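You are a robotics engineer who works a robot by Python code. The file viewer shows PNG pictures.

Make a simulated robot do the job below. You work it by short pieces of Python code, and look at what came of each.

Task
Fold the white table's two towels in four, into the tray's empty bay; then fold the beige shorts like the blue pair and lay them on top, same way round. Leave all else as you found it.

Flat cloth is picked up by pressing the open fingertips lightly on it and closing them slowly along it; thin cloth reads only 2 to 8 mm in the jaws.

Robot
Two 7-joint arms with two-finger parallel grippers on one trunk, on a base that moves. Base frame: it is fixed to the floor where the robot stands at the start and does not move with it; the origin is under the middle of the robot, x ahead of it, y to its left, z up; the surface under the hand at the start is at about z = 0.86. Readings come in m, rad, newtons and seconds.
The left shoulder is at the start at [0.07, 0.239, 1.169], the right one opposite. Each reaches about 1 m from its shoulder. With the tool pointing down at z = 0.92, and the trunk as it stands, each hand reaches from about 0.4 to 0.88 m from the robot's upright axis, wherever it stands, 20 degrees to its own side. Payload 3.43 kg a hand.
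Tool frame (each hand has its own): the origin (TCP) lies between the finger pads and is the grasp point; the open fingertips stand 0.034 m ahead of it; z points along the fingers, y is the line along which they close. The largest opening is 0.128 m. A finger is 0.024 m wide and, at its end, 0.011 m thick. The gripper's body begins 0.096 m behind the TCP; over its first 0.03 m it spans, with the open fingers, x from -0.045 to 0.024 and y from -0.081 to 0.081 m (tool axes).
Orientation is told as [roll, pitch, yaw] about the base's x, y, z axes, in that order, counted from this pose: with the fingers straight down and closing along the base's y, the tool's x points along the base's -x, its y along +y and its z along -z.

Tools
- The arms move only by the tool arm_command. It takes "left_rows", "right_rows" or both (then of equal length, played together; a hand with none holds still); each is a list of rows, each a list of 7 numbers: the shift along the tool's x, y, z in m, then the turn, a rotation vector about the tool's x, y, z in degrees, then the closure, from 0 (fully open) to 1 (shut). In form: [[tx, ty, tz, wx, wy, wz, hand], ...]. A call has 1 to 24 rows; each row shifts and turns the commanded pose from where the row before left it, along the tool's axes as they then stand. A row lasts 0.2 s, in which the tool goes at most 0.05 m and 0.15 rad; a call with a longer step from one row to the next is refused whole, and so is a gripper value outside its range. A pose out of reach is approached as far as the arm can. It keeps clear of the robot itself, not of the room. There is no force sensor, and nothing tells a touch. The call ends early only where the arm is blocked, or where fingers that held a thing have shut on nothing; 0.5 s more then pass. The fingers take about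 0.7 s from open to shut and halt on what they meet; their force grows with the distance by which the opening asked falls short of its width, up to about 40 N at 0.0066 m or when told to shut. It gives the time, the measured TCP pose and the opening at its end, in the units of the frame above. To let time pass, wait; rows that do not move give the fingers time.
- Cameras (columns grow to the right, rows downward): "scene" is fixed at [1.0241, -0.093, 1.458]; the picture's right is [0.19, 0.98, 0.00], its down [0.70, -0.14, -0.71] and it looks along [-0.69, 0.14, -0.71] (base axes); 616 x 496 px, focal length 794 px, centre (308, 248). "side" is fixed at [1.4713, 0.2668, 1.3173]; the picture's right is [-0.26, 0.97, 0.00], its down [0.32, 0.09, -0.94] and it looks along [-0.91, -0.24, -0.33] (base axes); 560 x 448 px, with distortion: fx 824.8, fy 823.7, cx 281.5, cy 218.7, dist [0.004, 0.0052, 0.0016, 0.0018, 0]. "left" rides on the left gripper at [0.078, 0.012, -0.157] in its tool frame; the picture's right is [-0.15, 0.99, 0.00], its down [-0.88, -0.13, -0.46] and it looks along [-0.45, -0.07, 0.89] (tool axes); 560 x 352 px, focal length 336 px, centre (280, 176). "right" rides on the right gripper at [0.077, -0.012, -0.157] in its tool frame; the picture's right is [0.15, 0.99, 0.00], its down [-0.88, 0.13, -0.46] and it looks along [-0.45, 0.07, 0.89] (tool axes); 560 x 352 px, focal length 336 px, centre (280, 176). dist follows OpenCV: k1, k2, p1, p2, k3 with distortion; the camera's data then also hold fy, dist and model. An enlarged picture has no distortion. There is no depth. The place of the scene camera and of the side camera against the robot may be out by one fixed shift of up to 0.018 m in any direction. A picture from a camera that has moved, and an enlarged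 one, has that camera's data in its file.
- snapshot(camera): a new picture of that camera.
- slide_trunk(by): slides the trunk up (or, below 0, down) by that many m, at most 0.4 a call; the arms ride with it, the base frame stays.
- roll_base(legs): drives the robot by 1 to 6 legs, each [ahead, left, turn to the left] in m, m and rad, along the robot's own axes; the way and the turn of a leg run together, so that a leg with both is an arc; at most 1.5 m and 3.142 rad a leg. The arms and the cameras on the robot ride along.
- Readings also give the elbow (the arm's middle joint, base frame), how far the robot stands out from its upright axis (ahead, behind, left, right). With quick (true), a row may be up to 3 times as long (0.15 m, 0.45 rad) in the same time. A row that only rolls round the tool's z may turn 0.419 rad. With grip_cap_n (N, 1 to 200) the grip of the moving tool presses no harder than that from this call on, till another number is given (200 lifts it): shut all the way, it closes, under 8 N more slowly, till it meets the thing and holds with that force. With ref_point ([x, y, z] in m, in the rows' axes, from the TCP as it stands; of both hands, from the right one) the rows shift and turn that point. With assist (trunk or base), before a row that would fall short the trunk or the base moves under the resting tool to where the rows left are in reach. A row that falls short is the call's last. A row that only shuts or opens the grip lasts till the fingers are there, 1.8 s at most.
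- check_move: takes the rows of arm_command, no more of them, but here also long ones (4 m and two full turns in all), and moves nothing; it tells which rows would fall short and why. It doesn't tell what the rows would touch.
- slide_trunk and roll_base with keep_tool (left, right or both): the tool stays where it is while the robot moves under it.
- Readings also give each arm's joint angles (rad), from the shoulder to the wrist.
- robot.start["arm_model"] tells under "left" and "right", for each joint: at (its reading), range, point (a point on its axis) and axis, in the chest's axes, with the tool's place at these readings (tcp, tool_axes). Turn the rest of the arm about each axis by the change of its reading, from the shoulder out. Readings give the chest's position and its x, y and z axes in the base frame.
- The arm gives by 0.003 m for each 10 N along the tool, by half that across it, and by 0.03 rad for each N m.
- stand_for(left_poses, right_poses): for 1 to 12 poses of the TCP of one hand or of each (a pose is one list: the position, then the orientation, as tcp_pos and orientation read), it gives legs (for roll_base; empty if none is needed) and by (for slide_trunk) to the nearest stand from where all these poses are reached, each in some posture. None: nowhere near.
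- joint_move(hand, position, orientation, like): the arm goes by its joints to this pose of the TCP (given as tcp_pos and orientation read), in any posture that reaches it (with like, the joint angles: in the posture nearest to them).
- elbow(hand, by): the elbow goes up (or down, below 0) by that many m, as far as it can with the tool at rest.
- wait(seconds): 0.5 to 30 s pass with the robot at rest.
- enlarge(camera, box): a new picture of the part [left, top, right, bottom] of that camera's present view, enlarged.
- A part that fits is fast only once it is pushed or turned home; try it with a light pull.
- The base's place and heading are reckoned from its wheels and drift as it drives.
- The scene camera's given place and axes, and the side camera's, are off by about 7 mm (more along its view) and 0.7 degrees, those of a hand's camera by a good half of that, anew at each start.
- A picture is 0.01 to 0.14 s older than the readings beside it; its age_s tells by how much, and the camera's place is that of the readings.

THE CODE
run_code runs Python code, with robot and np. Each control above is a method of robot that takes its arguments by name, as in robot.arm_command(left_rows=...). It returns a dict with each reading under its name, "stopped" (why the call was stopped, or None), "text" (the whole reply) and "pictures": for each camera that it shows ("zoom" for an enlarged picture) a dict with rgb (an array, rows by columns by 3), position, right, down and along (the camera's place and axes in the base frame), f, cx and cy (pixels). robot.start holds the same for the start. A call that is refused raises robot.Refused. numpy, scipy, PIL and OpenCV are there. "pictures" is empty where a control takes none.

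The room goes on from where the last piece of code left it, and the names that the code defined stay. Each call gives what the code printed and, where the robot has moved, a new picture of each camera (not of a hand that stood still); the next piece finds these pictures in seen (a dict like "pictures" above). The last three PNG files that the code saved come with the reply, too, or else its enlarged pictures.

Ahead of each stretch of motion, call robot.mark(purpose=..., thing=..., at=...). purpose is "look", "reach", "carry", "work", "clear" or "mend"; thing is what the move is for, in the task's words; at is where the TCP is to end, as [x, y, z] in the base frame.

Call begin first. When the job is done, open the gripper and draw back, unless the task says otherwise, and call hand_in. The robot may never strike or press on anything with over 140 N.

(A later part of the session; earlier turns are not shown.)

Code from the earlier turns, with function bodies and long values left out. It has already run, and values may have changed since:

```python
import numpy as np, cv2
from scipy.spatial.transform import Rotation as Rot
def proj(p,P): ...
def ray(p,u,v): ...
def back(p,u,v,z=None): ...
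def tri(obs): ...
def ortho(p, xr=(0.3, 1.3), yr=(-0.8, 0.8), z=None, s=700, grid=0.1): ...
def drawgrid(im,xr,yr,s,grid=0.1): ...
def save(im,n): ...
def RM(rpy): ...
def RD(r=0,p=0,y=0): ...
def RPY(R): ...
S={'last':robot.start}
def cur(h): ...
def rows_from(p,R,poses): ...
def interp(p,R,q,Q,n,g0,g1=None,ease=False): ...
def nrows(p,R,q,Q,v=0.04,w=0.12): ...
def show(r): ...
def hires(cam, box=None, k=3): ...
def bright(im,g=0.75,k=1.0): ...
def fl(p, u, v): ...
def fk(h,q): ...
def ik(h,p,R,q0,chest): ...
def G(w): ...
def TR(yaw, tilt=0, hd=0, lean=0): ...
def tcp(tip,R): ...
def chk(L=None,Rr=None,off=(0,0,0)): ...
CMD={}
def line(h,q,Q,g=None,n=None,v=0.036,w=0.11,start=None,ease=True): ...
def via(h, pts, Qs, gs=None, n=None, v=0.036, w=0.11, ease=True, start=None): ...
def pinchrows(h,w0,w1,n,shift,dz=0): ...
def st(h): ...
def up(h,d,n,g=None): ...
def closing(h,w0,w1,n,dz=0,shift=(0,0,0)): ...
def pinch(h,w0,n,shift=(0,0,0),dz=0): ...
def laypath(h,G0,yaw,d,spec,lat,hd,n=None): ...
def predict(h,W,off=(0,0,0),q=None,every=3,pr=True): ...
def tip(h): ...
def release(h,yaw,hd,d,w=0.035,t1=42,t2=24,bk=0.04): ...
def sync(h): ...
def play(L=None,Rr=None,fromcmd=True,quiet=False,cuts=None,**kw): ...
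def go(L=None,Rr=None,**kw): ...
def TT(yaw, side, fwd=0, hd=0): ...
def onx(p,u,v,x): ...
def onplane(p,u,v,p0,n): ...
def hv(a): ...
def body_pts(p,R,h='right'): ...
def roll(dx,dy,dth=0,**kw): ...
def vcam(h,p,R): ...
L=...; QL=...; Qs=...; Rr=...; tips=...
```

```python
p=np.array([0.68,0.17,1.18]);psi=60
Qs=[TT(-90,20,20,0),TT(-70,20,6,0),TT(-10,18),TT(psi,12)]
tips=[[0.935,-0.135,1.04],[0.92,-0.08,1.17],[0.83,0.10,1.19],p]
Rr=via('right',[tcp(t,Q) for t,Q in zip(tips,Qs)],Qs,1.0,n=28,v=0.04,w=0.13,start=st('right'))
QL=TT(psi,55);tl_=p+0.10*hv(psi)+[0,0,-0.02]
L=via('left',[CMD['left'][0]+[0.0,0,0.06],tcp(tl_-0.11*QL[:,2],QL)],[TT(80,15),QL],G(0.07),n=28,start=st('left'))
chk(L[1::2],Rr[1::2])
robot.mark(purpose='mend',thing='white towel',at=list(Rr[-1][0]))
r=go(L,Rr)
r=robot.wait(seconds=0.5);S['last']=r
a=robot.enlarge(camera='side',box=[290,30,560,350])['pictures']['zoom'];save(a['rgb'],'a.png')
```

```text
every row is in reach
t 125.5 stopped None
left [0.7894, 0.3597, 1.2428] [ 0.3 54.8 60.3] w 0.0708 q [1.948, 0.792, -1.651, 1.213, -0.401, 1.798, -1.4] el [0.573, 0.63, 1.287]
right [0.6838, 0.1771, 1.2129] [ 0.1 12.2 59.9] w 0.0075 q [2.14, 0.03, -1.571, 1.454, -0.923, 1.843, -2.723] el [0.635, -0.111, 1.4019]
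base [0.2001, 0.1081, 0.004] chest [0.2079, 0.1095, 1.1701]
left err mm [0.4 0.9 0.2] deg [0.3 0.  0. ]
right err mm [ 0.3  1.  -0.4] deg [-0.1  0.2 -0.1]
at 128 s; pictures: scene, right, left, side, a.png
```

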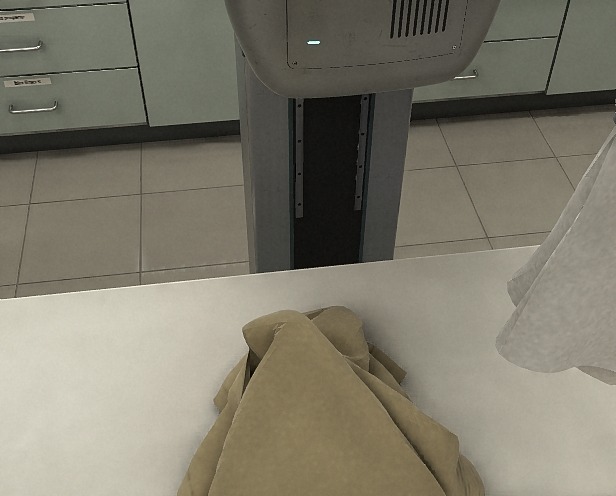

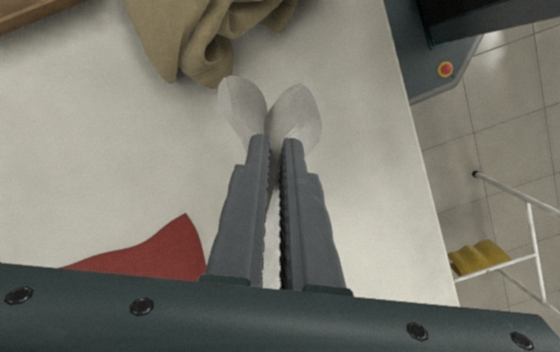

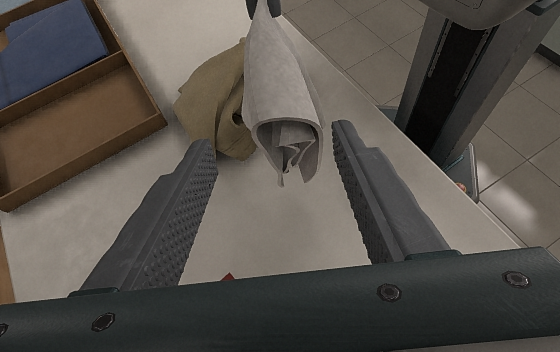

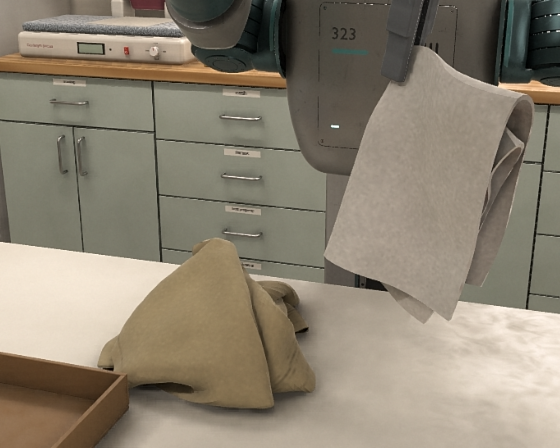

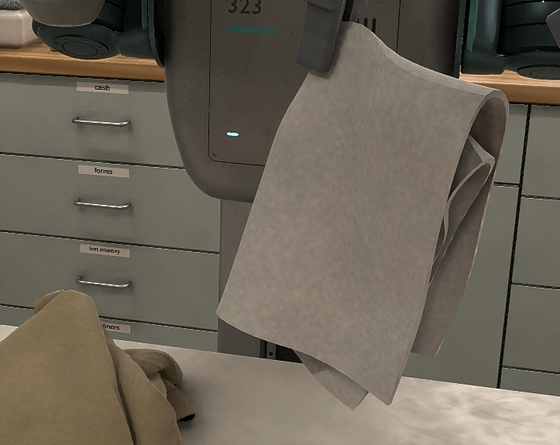

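```python
Hl=hires('left',[225,60,345,200],6);save(bright(Hl['rgb'][::-1,::-1].copy(),0.7),'a.png')
zs=robot.enlarge(camera='side',box=[460,80,560,190])['pictures']['zoom'];save(bright(zs['rgb'],0.8),'b.png')
Pl=robot.snapshot(camera='left')['pictures']['left'];Ps=robot.snapshot(camera='side')['pictures']['side']
print(zs['f'],zs['cx'],zs['cy'])
```

```text
3337.7 -609.3 562.0
at 128 s; pictures: a.png, b.png
```

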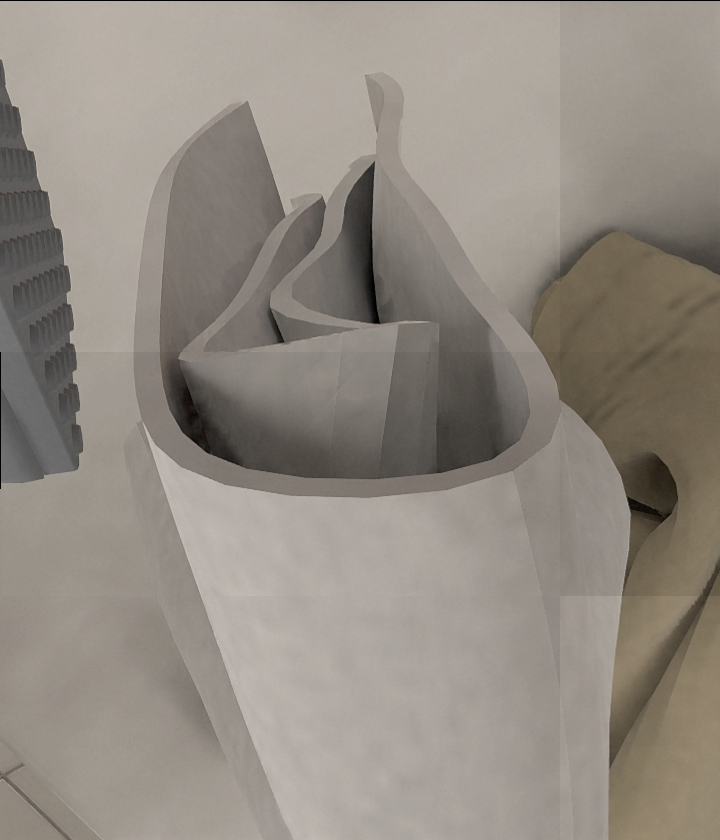

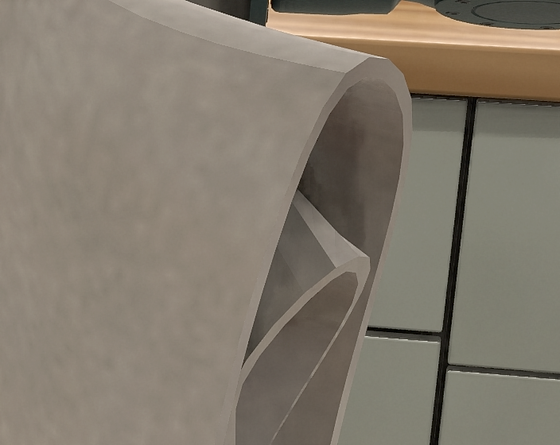

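```python
tR=np.array(S['last']['right_tcp_pos'])+0.034*cur('right')[1][:,2]
u=hv(psi);n=hv(psi-90)
print('tip px',proj(Ps,tR),proj(Pl,tR))
def uvn(X): X=X-tR; return np.round([X@u,-X[2],X@n],3)
X,e=tri([fl(Hl,350,490),(zs,385,60)]);print('outer apex',uvn(X),e)
X,e=tri([fl(Hl,183,357),(zs,366,258)]);print('inner',uvn(X),e)
X,e=tri([fl(Hl,372,75),(Ps,450,320)]);print('front corner',uvn(X),e)
X,e=tri([fl(Hl,246,102),(Ps,483,287)]);print('back corner',uvn(X),e)
for k,uv in dict(top=(424,46),mid=(472,78),f1=(325,256),inner=(425,322)).items(): print(k,uvn(onplane(Ps,*uv,tR,n)))
print('left tip',uvn(tip('left')))
```

```text
tip px [[397.77543631  80.69818509]] [[269.36705165   9.59173849]]
outer apex [ 0.136 -0.003 -0.004] [0.0015556868617239345, 0.0015556868617237626]
inner [ 0.126  0.046 -0.026] [0.003158002924481178, 0.003158002924481053]
front corner [0.09  0.217 0.019] [0.000699570550768468, 0.0006995705507684018]
back corner [ 0.103  0.187 -0.012] [0.0005167529099674585, 0.0005167529099674598]
top [ 0.028 -0.035 -0.   ]
mid [ 0.081 -0.012  0.   ]
f1 [-0.089  0.207  0.   ]
inner [ 0.048  0.239 -0.   ]
left tip [ 0.19  -0.043 -0.   ]
at 128 s; pictures: none, as the robot has not moved
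```

```python
def W3(u_,v_,n_=0): return tR+u_*u+n_*n+[0,0,-v_]
QL=TT(psi,70)
L=via('left',[tcp(W3(0.175,0.035,-0.007),QL),tcp(W3(0.085,0.075,-0.007),QL)],QL,G(0.085),n=8,start=st('left'))
chk(L)
robot.mark(purpose='mend',thing='white towel',at=list(L[-1][0]))
r=go(L,None)
Pa=robot.snapshot(camera='left')['pictures']['left']
r=go([(CMD['left'][0]+0.004*n,QL,1.0)],None,grip_cap_n=40)
a=robot.enlarge(camera='side',box=[290,30,560,350])['pictures']['zoom'];save(a['rgb'],'a.png');save(Pa['rgb'],'b.png')
```

```text
every row is in reach
t 129.8 stopped None
left [0.7328, 0.2755, 1.1161] [-0.3 70.1 59.7] w 0.0849 q [1.682, 0.895, -1.66, 1.616, -0.286, 1.389, -1.515] el [0.563, 0.662, 1.2]
right [0.6841, 0.1766, 1.2128] [ 0.1 12.2 59.8] w 0.0075 q [2.142, 0.03, -1.571, 1.452, -0.923, 1.843, -2.723] el [0.635, -0.111, 1.4019]
base [0.2001, 0.1081, 0.004] chest [0.2077, 0.1092, 1.1698]
left err mm [ 0.1  0.2 -0.3] deg [-0.1 -0.  -0. ]
t 131.8 stopped None
left [0.7363, 0.2739, 1.1161] [ 0.  70.1 59.9] w 0.0117 q [1.679, 0.885, -1.656, 1.602, -0.288, 1.393, -1.513] el [0.566, 0.659, 1.199]
right [0.684, 0.1767, 1.213] [ 0.  12.2 59.8] w 0.0075 q [2.142, 0.03, -1.571, 1.452, -0.923, 1.843, -2.723] el [0.635, -0.111, 1.4019]
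base [0.2001, 0.1081, 0.004] chest [0.2077, 0.1094, 1.1699]
left err mm [ 0.1  0.6 -0.3] deg [-0.1  0.1 -0.1]
at 133 s; pictures: scene, left, side, a.png, b.png
```

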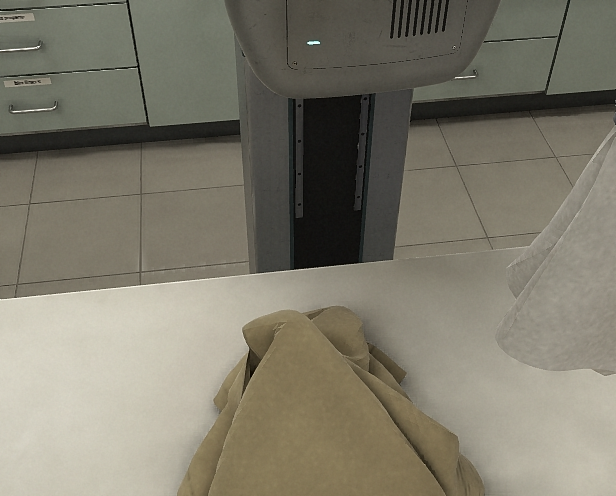

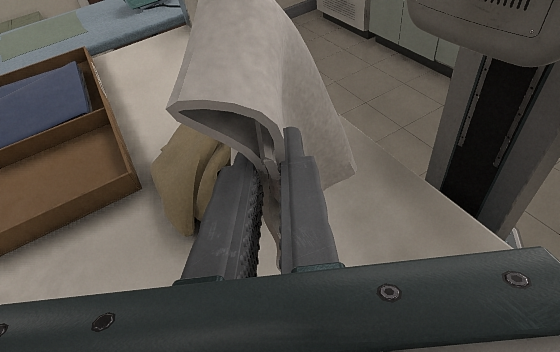

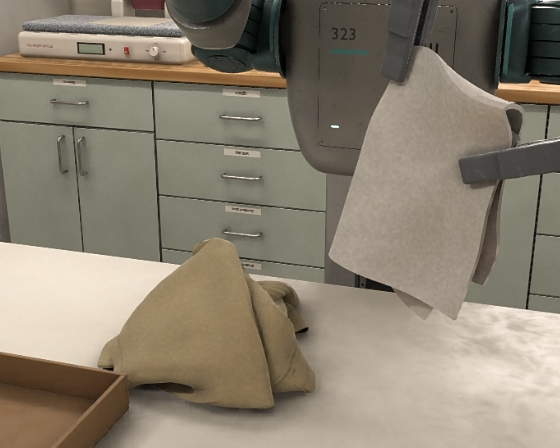

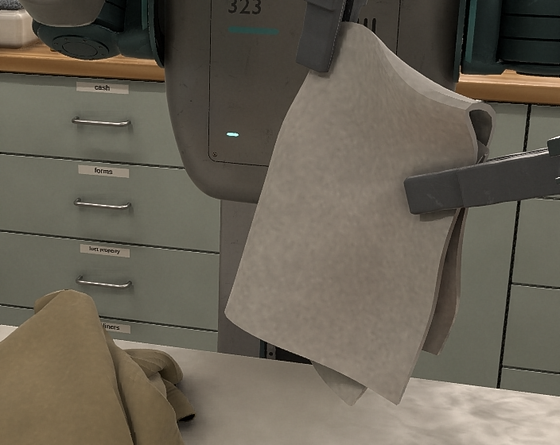

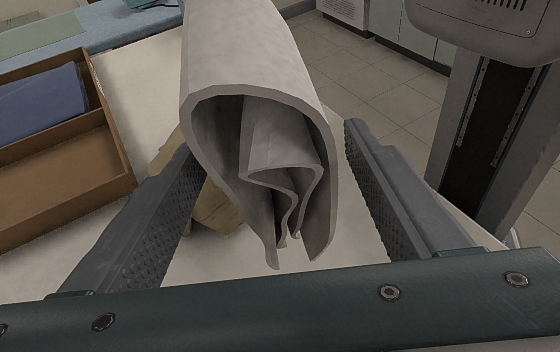

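```python
Q=TT(psi,8)
pts=[W3(0.010,0.008),W3(0.028,0.025),W3(0.045,0.038),W3(0.056,0.044)]
Rr=[(tcp(q,Q),Q,g) for q,g in zip(pts,[1.0,G(0.045),G(0.05),G(0.05)])]
chk(None,Rr)
r=go(None,Rr)
a=robot.enlarge(camera='side',box=[290,30,560,350])['pictures']['zoom'];save(a['rgb'],'a.png')
save(robot.snapshot(camera='left')['pictures']['left']['rgb'],'b.png')
```

```text
every row is in reach
t 135.3 stopped None
left [0.7365, 0.274, 1.1158] [-0.2 70.1 59.8] w 0.0111 q [1.677, 0.885, -1.656, 1.604, -0.29, 1.391, -1.513] el [0.566, 0.659, 1.199]
right [0.7106, 0.2234, 1.1698] [ 0.   8.2 59.8] w 0.0501 q [2.075, -0.045, -1.6, 1.381, -1.016, 1.745, -2.747] el [0.647, -0.079, 1.376]
base [0.2001, 0.1081, 0.004] chest [0.2078, 0.1097, 1.1703]
right err mm [-0.1  0.3  0.4] deg [-0.2  0.1 -0.2]
at 137 s; pictures: scene, right, side, a.png, b.png
```

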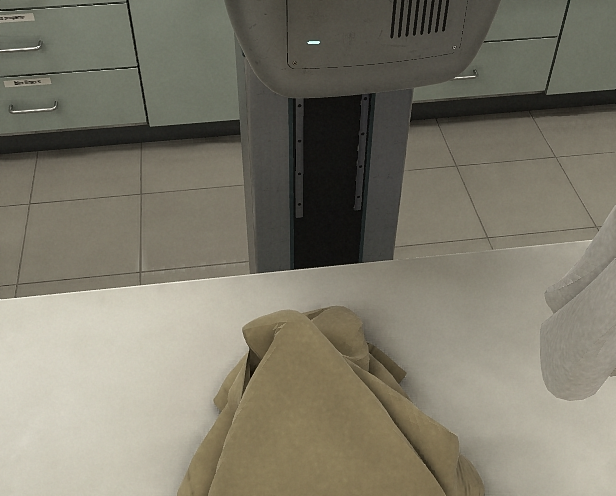

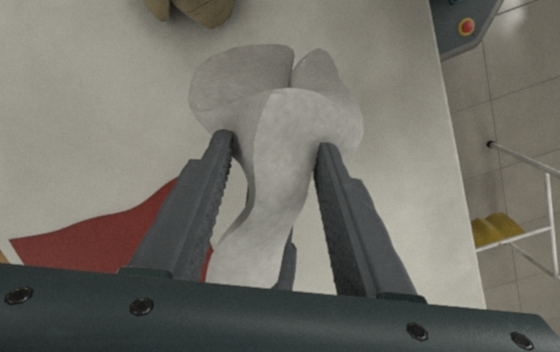

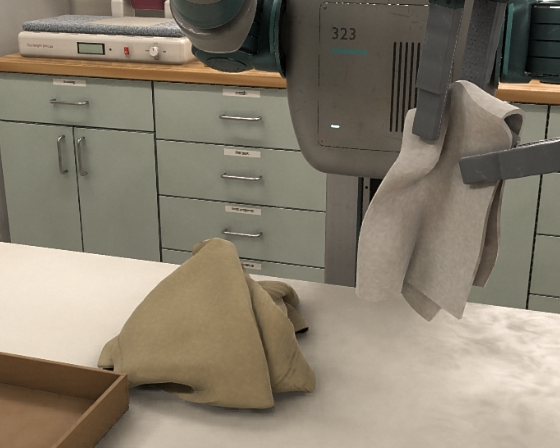

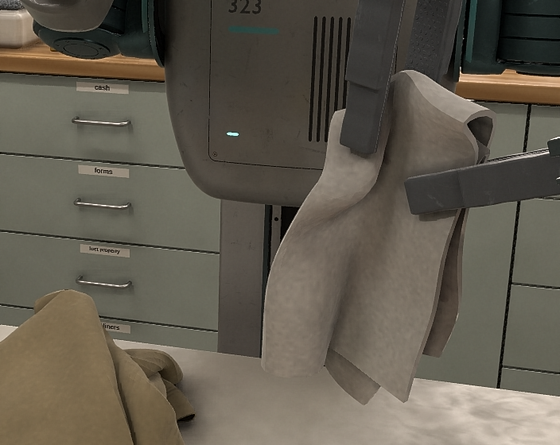

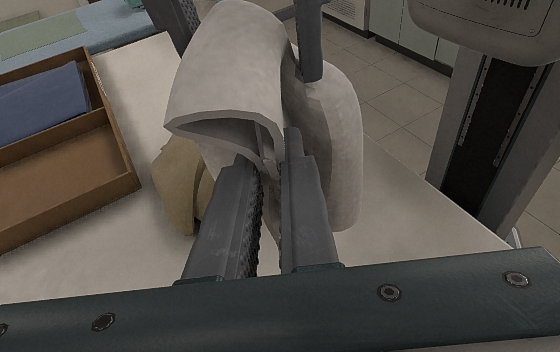

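```python
Q=TT(psi,0)
W=via('right',[tcp(W3(0.03,-0.03),Q),tcp(W3(-0.02,-0.075),Q)],Q,G(0.075),n=5,start=st('right'))
pz=W[-1][0]
W2=[(pz,TR(psi-180*i/9),G(0.075)) for i in range(1,10)]
Rr=W+W2
chk(None,Rr);predict('right',Rr,every=7)
r=go(None,Rr)
a=robot.enlarge(camera='side',box=[290,30,560,350])['pictures']['zoom'];save(a['rgb'],'a.png')
save(robot.snapshot(camera='left')['pictures']['left']['rgb'],'b.png')
```

```text
every row is in reach
right 6 q [ 2.33  0.17 -1.61  1.52 -0.82  1.69 -2.1 ] e 0.0 elbow [ 0.59 -0.17  1.46] wrist [0.67 0.15 1.52]
right 13 q [ 2.75  0.01 -2.23  1.52 -0.32  1.39 -0.12] e 0.0 elbow [ 0.46 -0.11  1.56] wrist [0.67 0.15 1.52]
t 140.4 stopped None
left [0.7364, 0.2738, 1.1159] [-0.2 70.1 59.8] w 0.0111 q [1.677, 0.885, -1.656, 1.6, -0.288, 1.393, -1.515] el [0.566, 0.659, 1.199]
right [0.671, 0.1535, 1.2892] [ 0.0e+00 -1.0e-01 -1.2e+02] w 0.075 q [2.658, 0.077, -2.089, 1.527, -0.459, 1.436, 0.01] el [0.487, -0.135, 1.543]
base [0.2001, 0.1081, 0.004] chest [0.2072, 0.1092, 1.1702]
right err mm [0.7 0.3 0.4] deg [-0.1  0.1  0. ]
at 141 s; pictures: scene, right, side, a.png, b.png
```

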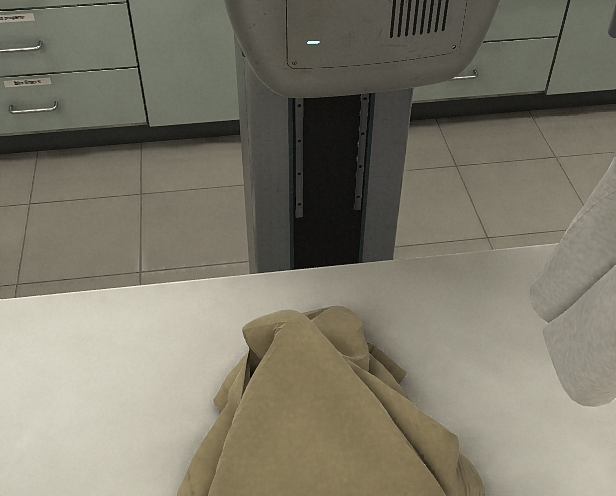

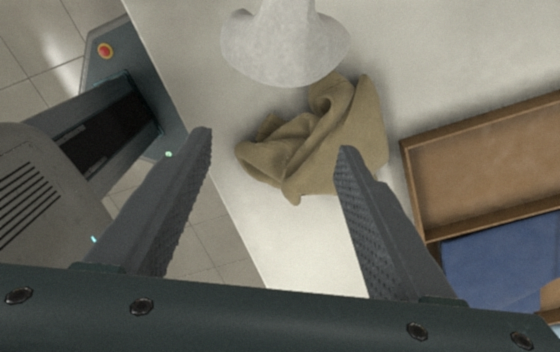

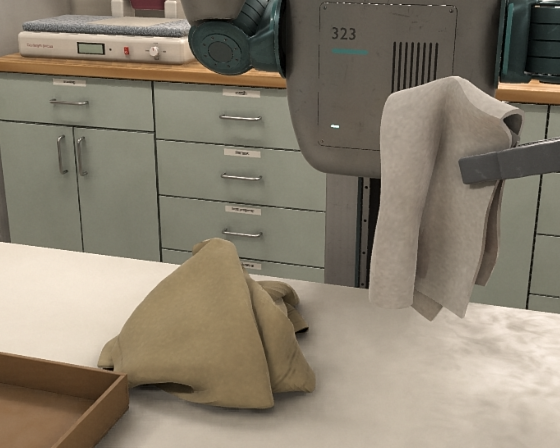

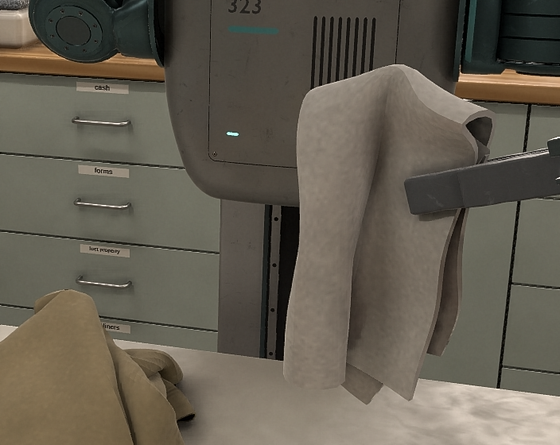

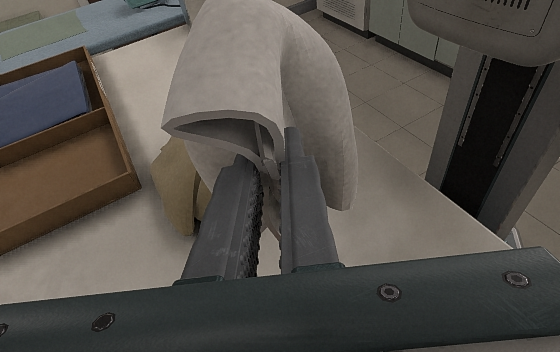

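```python
Q=TT(psi-180,55)
Rr=via('right',[tcp(W3(-0.075,-0.02),Q)],Q,G(0.11),n=9,start=st('right'))
chk(None,Rr)
r=go(None,Rr)
Hr=hires('right',[160,0,400,240],4);save(bright(Hr['rgb'][::-1,::-1].copy()),'a.png')
a=robot.enlarge(camera='scene',box=[476,170,616,420])['pictures']['zoom'];save(a['rgb'],'b.png')
```

```text
every row is in reach
t 143.8 stopped None
left [0.7362, 0.2734, 1.116] [-0.2 70.1 59.8] w 0.0111 q [1.676, 0.885, -1.656, 1.599, -0.288, 1.395, -1.517] el [0.566, 0.659, 1.199]
right [0.6285, 0.0818, 1.2193] [ 1.0e-01  5.5e+01 -1.2e+02] w 0.1101 q [2.604, 0.756, -2.061, 2.496, -1.705, 0.438, 0.998] el [0.457, -0.404, 1.448]
base [0.2001, 0.1081, 0.004] chest [0.2067, 0.1083, 1.1708]
right err mm [-0.4  0.4  0. ] deg [-0.  -0.1 -0.1]
at 144 s; pictures: scene, right, side, a.png, b.png
```

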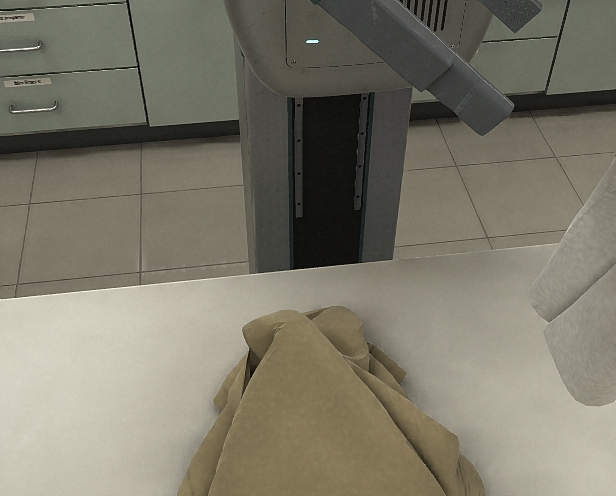

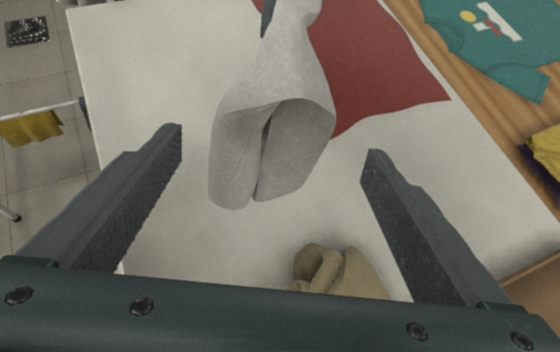

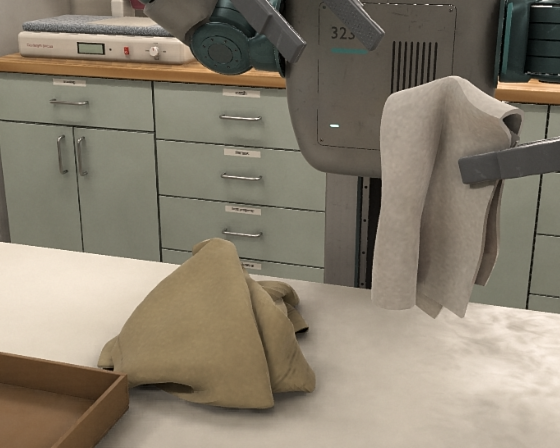

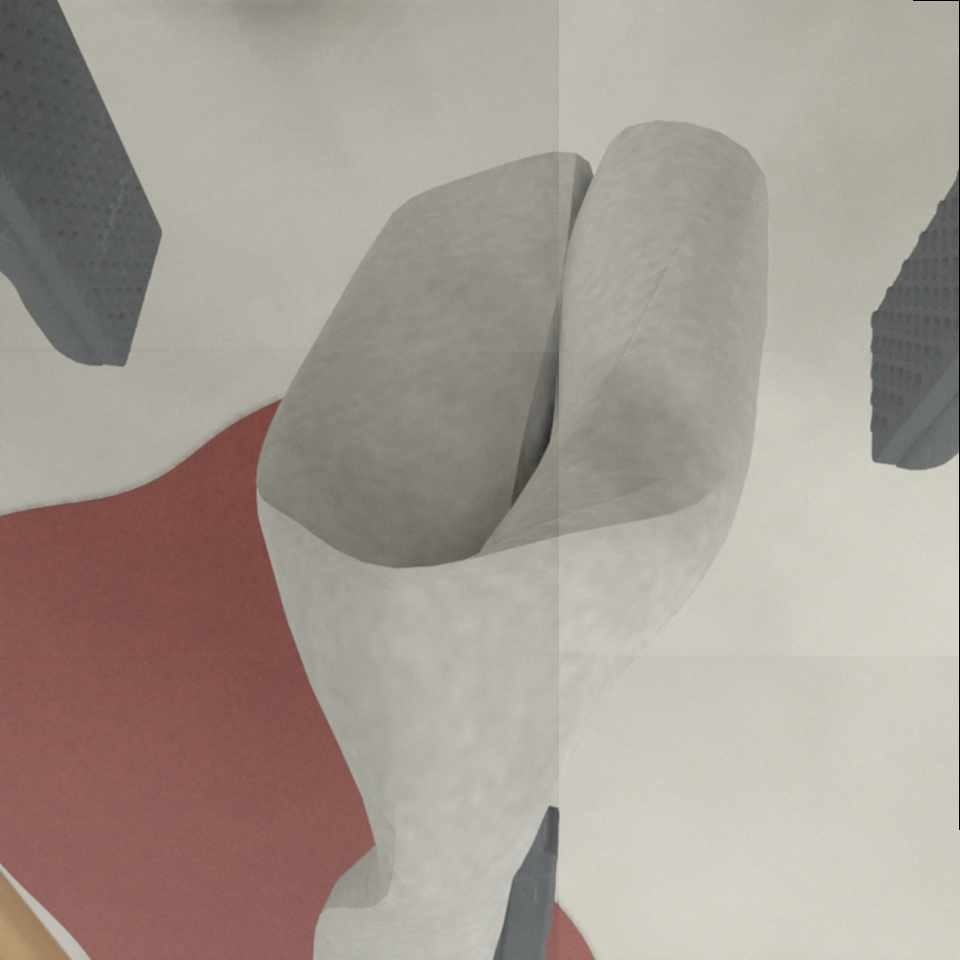

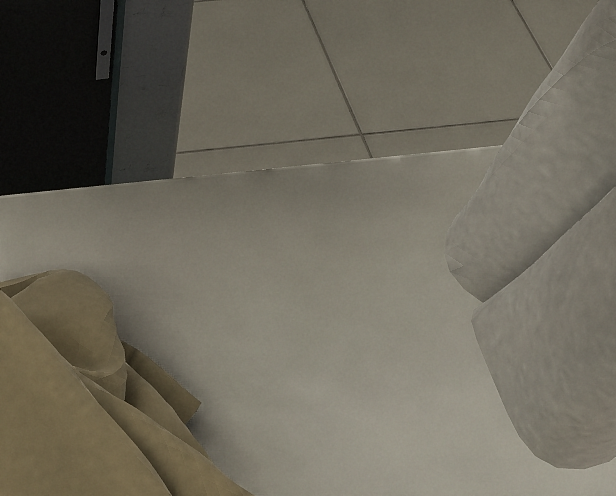

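```python
Ps=robot.snapshot(camera='side')['pictures']['side'];Pr=robot.snapshot(camera='right')['pictures']['right']
zs=robot.enlarge(camera='side',box=[360,55,530,190])['pictures']['zoom']
im=zs['rgb'].copy()
for (uu,vv),c in(((400,567),(255,0,0)),((258,487),(0,255,0)),((715,495),(0,0,255))):
    p_,a_,b_=fl(Hr,uu,vv);d_=ray(p_,a_,b_)
    for s in np.arange(0.15,0.40,0.01):
        q=proj(zs,p_['position']+s*d_)[0];cv2.circle(im,(int(q[0]),int(q[1])),3 if round(s*100)%5==0 else 1,c,-1)
    print([ (round(s,2),uvn(p_['position']+s*d_).tolist()) for s in (0.2,0.25,0.3)])
save(im,'a.png')
```

```text
[(0.2, [-0.054, -0.044, 0.007]), (0.25, [-0.021, -0.007, 0.012]), (0.3, [0.012, 0.03, 0.017])]
[(0.2, [-0.063, -0.041, 0.029]), (0.25, [-0.032, -0.003, 0.039]), (0.3, [-0.001, 0.035, 0.049])]
[(0.2, [-0.068, -0.034, -0.036]), (0.25, [-0.038, 0.005, -0.043]), (0.3, [-0.008, 0.045, -0.049])]
at 144 s; pictures: a.png
```

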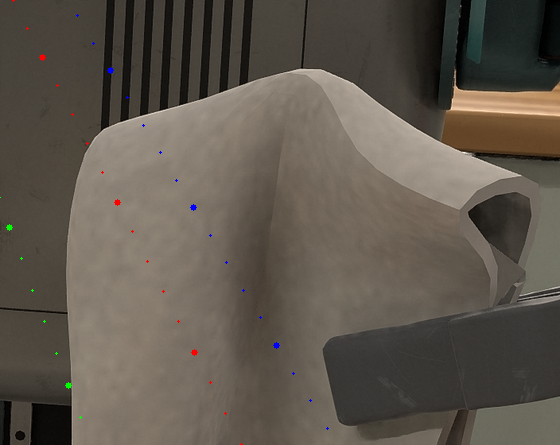

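```python
Q=TT(psi-180,45)
Rr=via('right',[tcp(W3(-0.03,-0.015),Q),tcp(W3(0.027,0.04),Q)],Q,0.0,n=7,start=st('right'))
chk(None,Rr)
r=go(None,Rr)
Pa=robot.snapshot(camera='right')['pictures']['right']
r=go(None,[(*CMD['right'],1.0)],grip_cap_n=40)
a=robot.enlarge(camera='side',box=[290,30,560,350])['pictures']['zoom'];save(a['rgb'],'a.png')
save(np.hstack([Pa['rgb'],robot.snapshot(camera='left')['pictures']['left']['rgb']]),'b.png')
```

```text
every row is in reach
t 145.9 stopped None
left [0.7363, 0.2735, 1.1161] [-0.2 70.1 59.8] w 0.0111 q [1.677, 0.887, -1.656, 1.6, -0.288, 1.393, -1.515] el [0.566, 0.659, 1.199]
right [0.682, 0.1729, 1.1638] [-1.000e-01  4.490e+01 -1.201e+02] w 0.1281 q [2.501, 0.387, -2.11, 2.265, -1.679, 0.398, 1.035] el [0.531, -0.267, 1.487]
base [0.2001, 0.1081, 0.004] chest [0.2072, 0.1085, 1.17]
right err mm [ 0.2 -0.1 -0. ] deg [-0.   0.1 -0. ]
t 148.8 stopped None
left [0.7363, 0.2745, 1.1165] [ 0.5 70.4 60.1] w 0.0114 q [1.674, 0.883, -1.655, 1.593, -0.283, 1.407, -1.517] el [0.567, 0.658, 1.198]
right [0.6821, 0.1723, 1.163] [   0.3   44.7 -119.9] w 0.0123 q [2.501, 0.386, -2.11, 2.265, -1.677, 0.403, 1.031] el [0.531, -0.266, 1.487]
base [0.2001, 0.1081, 0.004] chest [0.2072, 0.1086, 1.17]
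right err mm [ 0.3 -0.7 -0.8] deg [-0.4 -0.  -0.1]
at 150 s; pictures: scene, right, side, a.png, b.png
```

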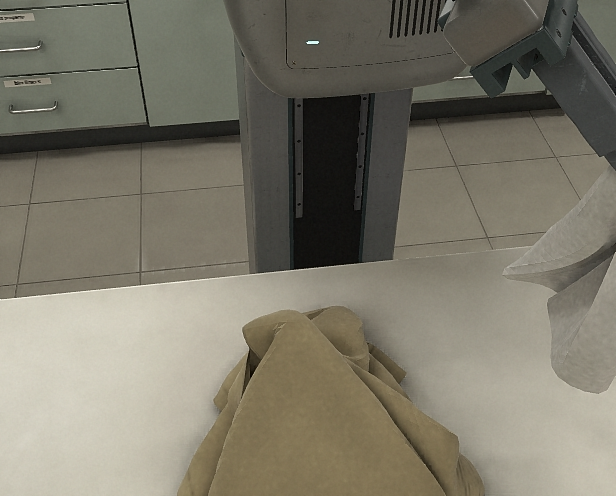

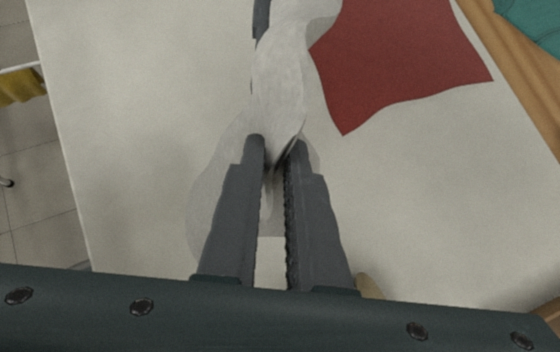

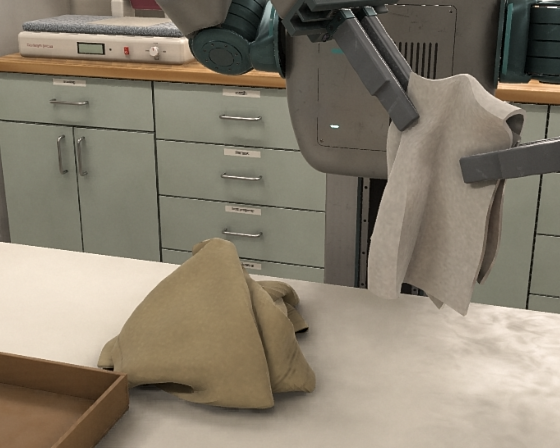

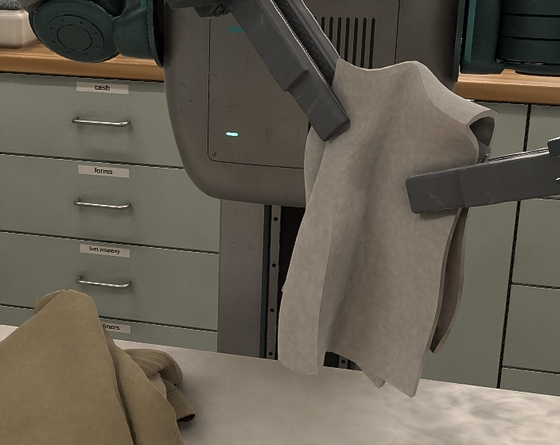

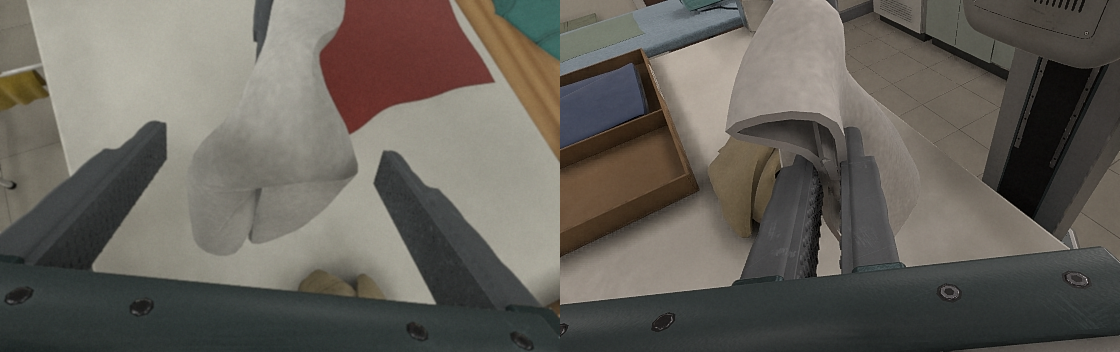

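```python
Q=TT(psi-180,45)
Rr=via('right',[tcp(W3(0.008,0.02),Q)],Q,1.0,n=4,start=st('right'))
r=go(None,Rr)
a=robot.enlarge(camera='side',box=[290,30,560,350])['pictures']['zoom'];save(a['rgb'],'a.png')
save(robot.snapshot(camera='left')['pictures']['left']['rgb'],'b.png')
```

```text
t 151.1 stopped None
left [0.7345, 0.2701, 1.1178] [-0.6 70.3 59.5] w 0.0111 q [1.677, 0.887, -1.655, 1.613, -0.286, 1.381, -1.513] el [0.566, 0.659, 1.2]
right [0.674, 0.1594, 1.1824] [ 1.000e-01  4.500e+01 -1.199e+02] w 0.0093 q [2.548, 0.429, -2.108, 2.279, -1.552, 0.401, 0.922] el [0.512, -0.284, 1.495]
base [0.2001, 0.1081, 0.004] chest [0.2072, 0.1085, 1.1708]
right err mm [ 1.7  2.8 -1.4] deg [-0.1 -0.1 -0. ]
at 153 s; pictures: scene, right, left, side, a.png, b.png
```

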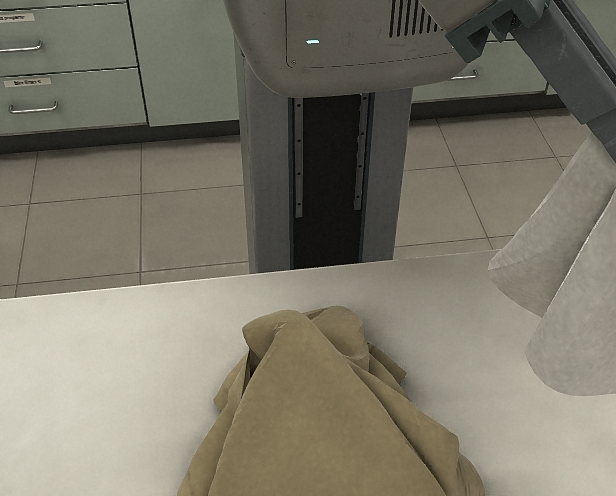

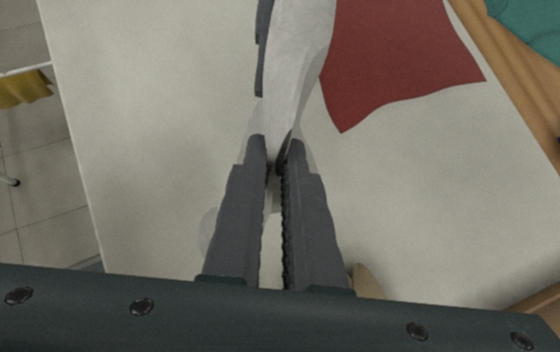

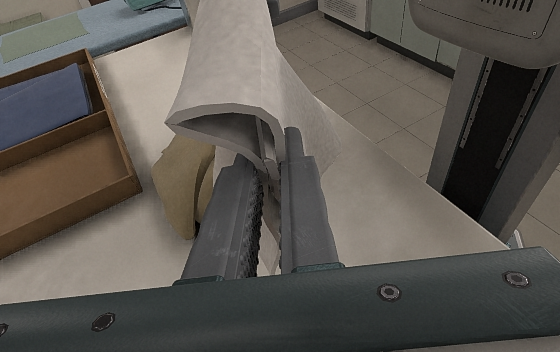

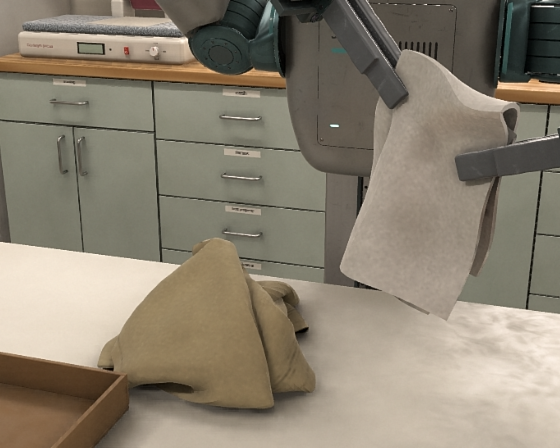

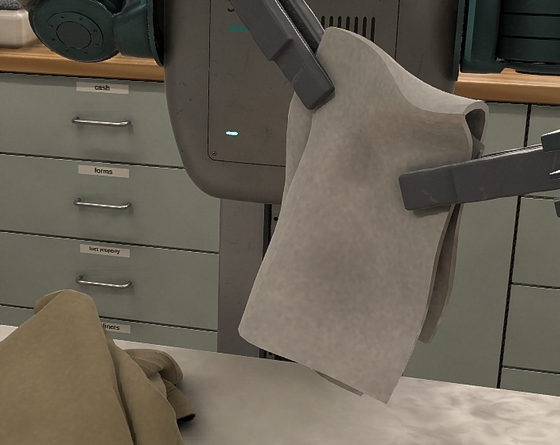

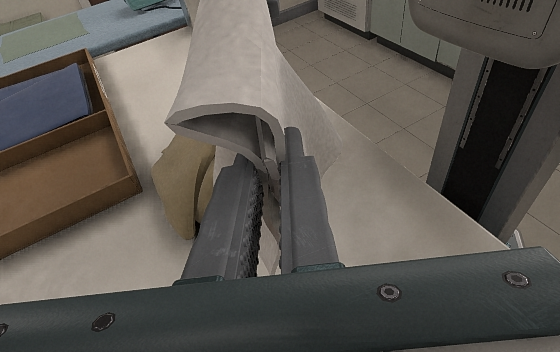

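```python
H=hires('left',[0,0,400,140],3);save(bright(H['rgb']),'a.png')
Pl=robot.snapshot(camera='left')['pictures']['left']
print(proj(Pl,[[0.535,-0.585,0.86],[0.535,-0.585,1.04],[0.45,-0.63,0.86],[0.8,-0.65,0.86]]).round(0))
Ps=robot.snapshot(camera='side')['pictures']['side']
for k,uv in dict(ridgeR=(403,50),ridgeL=(513,104),f1=(341,270),free=(447,319),backfree=(475,276)).items(): print(k,uvn(onplane(Ps,*uv,tR,n)))
print('tips',uvn(tip('left')),uvn(tip('right')))
```

```text
[[191.  33.]
 [166. -39.]
 [211.  19.]
 [ 94.  61.]]
ridgeR [ 0.004 -0.03   0.   ]
ridgeL [ 0.124  0.005 -0.   ]
f1 [-0.065  0.216  0.   ]
free [ 0.074  0.227 -0.   ]
backfree [ 0.101  0.173 -0.   ]
tips [ 0.085  0.075 -0.003] [0.008 0.02  0.   ]
at 153 s; pictures: a.png
```

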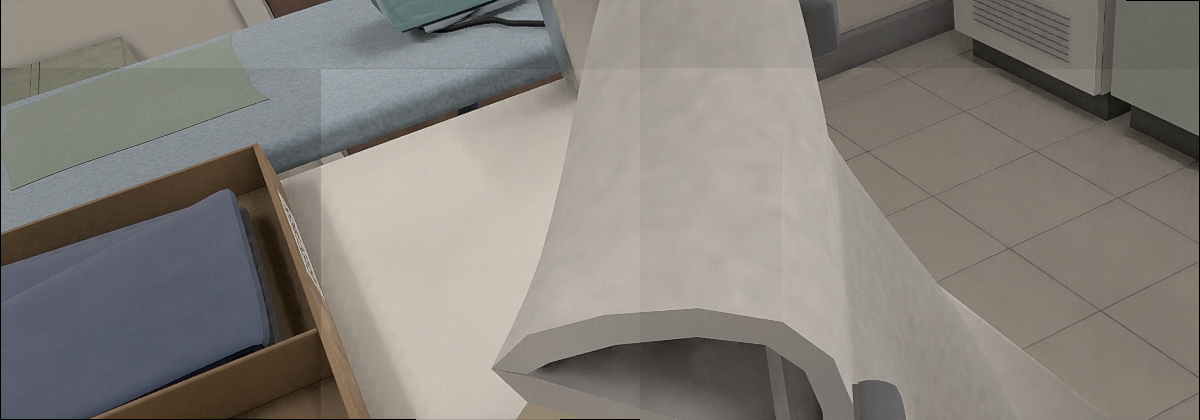

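```python
def FR(psi,skew=0,fwd=0):
    # frame of a hanging cloth: columns b (across), c (normal), a (down)
    b=hv(psi);a=np.array([0,0,-1.]);c=np.cross(a,b)
    s=np.radians(skew); b2=b*np.cos(s)+a*np.sin(s); a2=a*np.cos(s)-b*np.sin(s)
    M=np.stack([b2,c,a2],1)
    return Rot.from_rotvec(-b*np.radians(fwd)).as_matrix()@M
def attach(O,F): return {h:(F.T@(CMD[h][0]-O),F.T@CMD[h][1]) for h in('left','right')}
def both(X,O,F,Os,Fs,n,g=(1.0,1.0),**kw):
    W=via('left',Os,Fs,n=n,start=(np.array(O),F,1.0),**kw)
    return [[(p+R@X[h][0],R@X[h][1],gg) for p,R,_ in W] for h,gg in zip(('left','right'),g)]
F0=FR(psi,14);O0=W3(0.064,-0.012)+0.079*F0[:,2]   # origin: on the packet's axis, at the left grip's depth
X=attach(O0,F0);X['right']=(X['right'][0]+[0.003,0,0.002],X['right'][1])
print(np.linalg.det(F0),F0.round(2),FR(88,0,30).round(2),{h:(X[h][0]+0.034*X[h][1][:,2]).round(3) for h in X})
Os=[[0.80,0.12,1.13],[1.02,-0.15,1.11],[1.115,-0.193,1.06],[1.105,-0.192,1.025],[1.02,-0.189,0.965],[0.94,-0.186,0.918]]
Fs=[FR(88,0,0),FR(88,0,30),FR(88,0,50),FR(88,0,50),FR(88,0,42),FR(88,0,35)]
off=np.array([-0.025,-0.30,0])
WL=[(np.array(o)+F@X['left'][0],F@X['left'][1],1.) for o,F in zip(Os,Fs)];WR=[(np.array(o)+F@X['right'][0],F@X['right'][1],1.) for o,F in zip(Os,Fs)]
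sh=lambda W:[(W[0][0]+off,W[0][1],1.)]+W[1:]
chk(sh(WL),sh(WR),off)
predict('left',sh(WL),off,every=1);predict('right',sh(WR),off,every=1)
for W in(WL,WR): B=body_pts(*W[-1][:2]);print(B[np.argsort(B[:,2])[:2]].round(3))
```

```text
1.0 [[ 0.49  0.87 -0.12]
 [ 0.84 -0.5  -0.21]
 [-0.24  0.   -0.97]] [[ 0.03  0.87  0.5 ]
 [ 1.   -0.03 -0.02]
 [ 0.    0.5  -0.87]] {'left': array([ 0.041, -0.003,  0.   ]), 'right': array([-0.044,  0.   , -0.032])}
every row is in reach
left 0 q [ 1.96  0.8  -1.84  1.76 -0.53  0.85 -1.  ] e 0.0 elbow [0.55 0.33 1.28] wrist [0.78 0.09 1.28]
left 1 q [ 1.71  0.53 -1.67  0.99 -0.56  0.97 -1.71] e 0.0 elbow [0.64 0.24 1.22] wrist [0.95 0.12 1.24]
left 2 q [ 1.54  0.27 -1.51  0.54 -0.53  0.92 -2.24] e 0.0 elbow [0.67 0.13 1.16] wrist [1.01 0.08 1.15]
left 3 q [ 1.49  0.32 -1.51  0.65 -0.53  0.85 -2.25] e 0.0 elbow [0.67 0.15 1.14] wrist [1.   0.08 1.12]
left 4 q [ 1.47  0.54 -1.65  1.14 -0.55  0.62 -2.04] e 0.0 elbow [0.63 0.24 1.13] wrist [0.93 0.08 1.07]
left 5 q [ 1.48  0.67 -1.78  1.43 -0.57  0.47 -1.91] e 0.0 elbow [0.61 0.29 1.13] wrist [0.86 0.08 1.04]
right 0 q [ 1.76  0.81 -1.48  1.8  -0.81  0.89 -0.68] e 0.0 elbow [ 0.57 -0.72  1.23] wrist [ 0.77 -0.45  1.3 ]
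right 1 q [ 1.61  0.48 -1.39  1.15 -0.92  0.87 -1.36] e 0.0 elbow [ 0.65 -0.6   1.19] wrist [ 0.92 -0.42  1.26]
right 2 q [ 1.44  0.41 -1.22  0.87 -0.92  0.83 -1.95] e 0.0 elbow [ 0.66 -0.57  1.13] wrist [ 0.97 -0.46  1.17]
right 3 q [ 1.39  0.43 -1.23  0.94 -0.92  0.78 -1.96] e 0.0 elbow [ 0.65 -0.58  1.11] wrist [ 0.96 -0.46  1.14]
right 4 q [ 1.34  0.6  -1.36  1.31 -0.97  0.62 -1.7 ] e 0.0 elbow [ 0.61 -0.65  1.09] wrist [ 0.9  -0.46  1.09]
right 5 q [ 1.33  0.72 -1.49  1.57 -1.03  0.5  -1.49] e 0.0 elbow [ 0.59 -0.69  1.09] wrist [ 0.83 -0.46  1.06]
[[ 0.857 -0.009  0.899]
 [ 0.848  0.017  0.912]]
[[ 0.833 -0.361  0.921]
 [ 0.823 -0.386  0.934]]
at 153 s; pictures: scene, side
```

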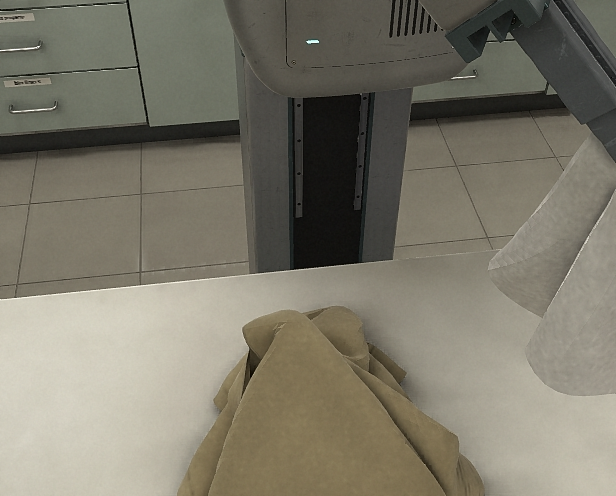

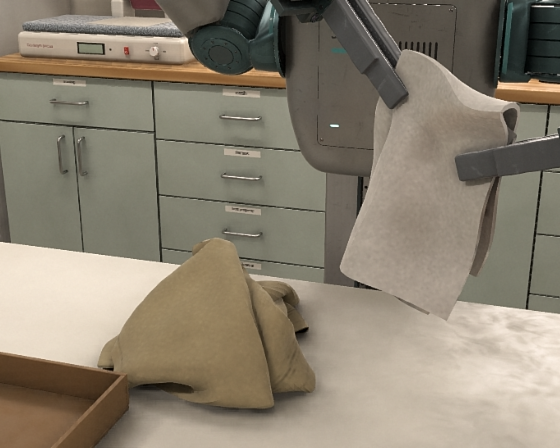

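```python
O1=np.array([0.84,0.15,1.13]);F1=FR(88,0,0)
L,Rr=both(X,O0,F0,[O1],[F1],9)
chk(L,Rr)
robot.mark(purpose='carry',thing='white towel',at=list(Rr[-1][0]))
r=go(L,Rr)
a=robot.enlarge(camera='side',box=[260,60,560,380])['pictures']['zoom'];save(a['rgb'],'a.png')
```

```text
every row is in reach
t 154.9 stopped None
left [0.8396, 0.2171, 1.1487] [-0.3 56.1 87.1] w 0.0111 q [1.892, 0.787, -1.768, 1.595, -0.529, 0.99, -1.08] el [0.582, 0.629, 1.268]
right [0.837, 0.0786, 1.1796] [ -0.1  59.1 -92.4] w 0.0093 q [1.787, 0.703, -1.538, 1.674, -0.771, 0.864, -0.731] el [0.613, -0.383, 1.247]
base [0.2001, 0.1081, 0.004] chest [0.2085, 0.1073, 1.1707]
left err mm [ 0.2 -2.6  0. ] deg [-0.1 -0.2 -0.7]
right err mm [-0.5  1.3 -0.3] deg [ 0.1  0.1 -0.3]
at 156 s; pictures: scene, right, left, side, a.png
```

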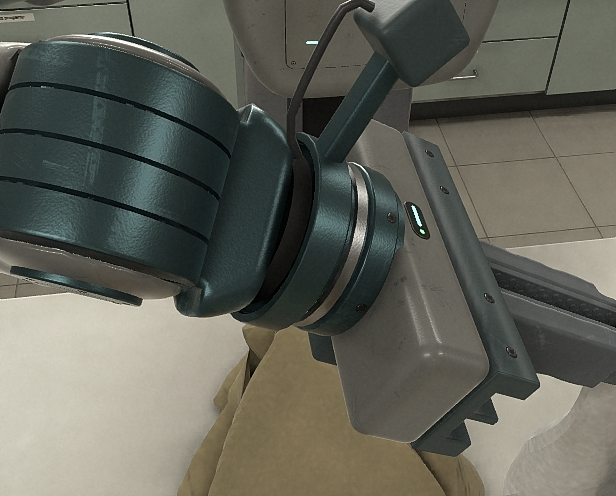

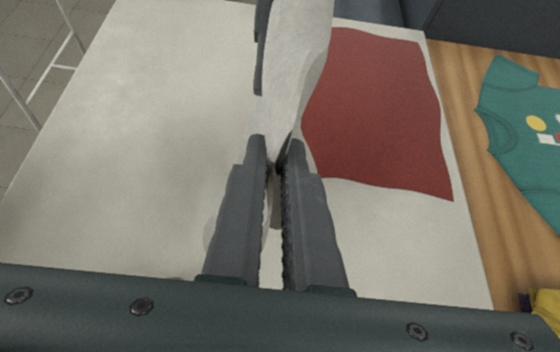

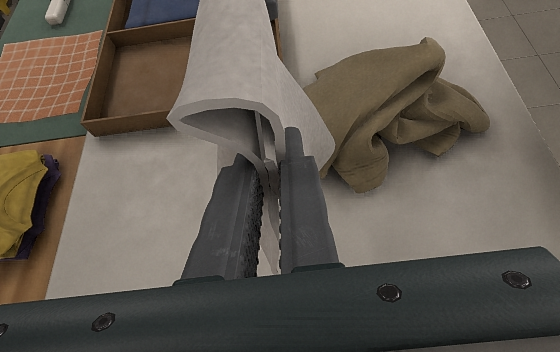

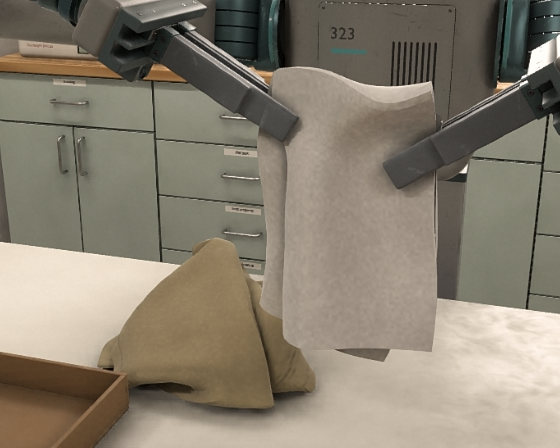

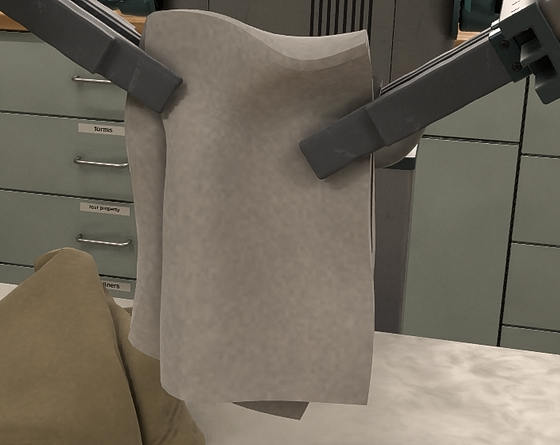

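```python
off=np.array([-0.022,-0.27,0])
L,Rr=both(X,O1+off,F1,Os[1:],Fs[1:],24)
chk(L,Rr,off)
predict('left',L,off,every=4);E,_=predict('right',Rr,off,every=4)
```

```text
every row is in reach
left 3 q [ 1.83  0.7  -1.73  1.4  -0.58  0.97 -1.26] e 0.0 elbow [0.59 0.33 1.25] wrist [0.87 0.14 1.27]
left 7 q [ 1.73  0.56 -1.66  1.13 -0.62  0.94 -1.54] e 0.0 elbow [0.63 0.28 1.23] wrist [0.93 0.12 1.25]
left 11 q [ 1.59  0.32 -1.52  0.69 -0.62  0.92 -1.97] e 0.0 elbow [0.67 0.18 1.18] wrist [1.   0.09 1.19]
left 15 q [ 1.45  0.35 -1.49  0.8  -0.63  0.76 -2.13] e 0.0 elbow [0.67 0.19 1.12] wrist [0.99 0.08 1.11]
left 19 q [ 1.45  0.54 -1.63  1.23 -0.67  0.55 -1.91] e 0.0 elbow [0.64 0.27 1.12] wrist [0.91 0.08 1.07]
left 23 q [ 1.46  0.63 -1.74  1.46 -0.69  0.44 -1.78] e 0.0 elbow [0.62 0.3  1.12] wrist [0.86 0.08 1.04]
right 3 q [ 1.74  0.63 -1.5   1.48 -0.82  0.89 -0.96] e 0.0 elbow [ 0.62 -0.63  1.23] wrist [ 0.85 -0.4   1.3 ]
right 7 q [ 1.66  0.56 -1.44  1.26 -0.87  0.88 -1.27] e 0.0 elbow [ 0.63 -0.6   1.21] wrist [ 0.91 -0.41  1.27]
right 11 q [ 1.52  0.46 -1.3   0.93 -0.87  0.9  -1.78] e 0.0 elbow [ 0.65 -0.57  1.16] wrist [ 0.97 -0.45  1.21]
right 15 q [ 1.37  0.51 -1.26  1.02 -0.88  0.77 -1.95] e 0.0 elbow [ 0.64 -0.59  1.1 ] wrist [ 0.95 -0.46  1.12]
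right 19 q [ 1.33  0.68 -1.38  1.37 -0.93  0.62 -1.71] e 0.0 elbow [ 0.6  -0.65  1.09] wrist [ 0.88 -0.46  1.09]
right 23 q [ 1.32  0.77 -1.47  1.58 -0.98  0.53 -1.56] e 0.0 elbow [ 0.58 -0.68  1.09] wrist [ 0.83 -0.46  1.06]
at 158 s; pictures: scene, side
```

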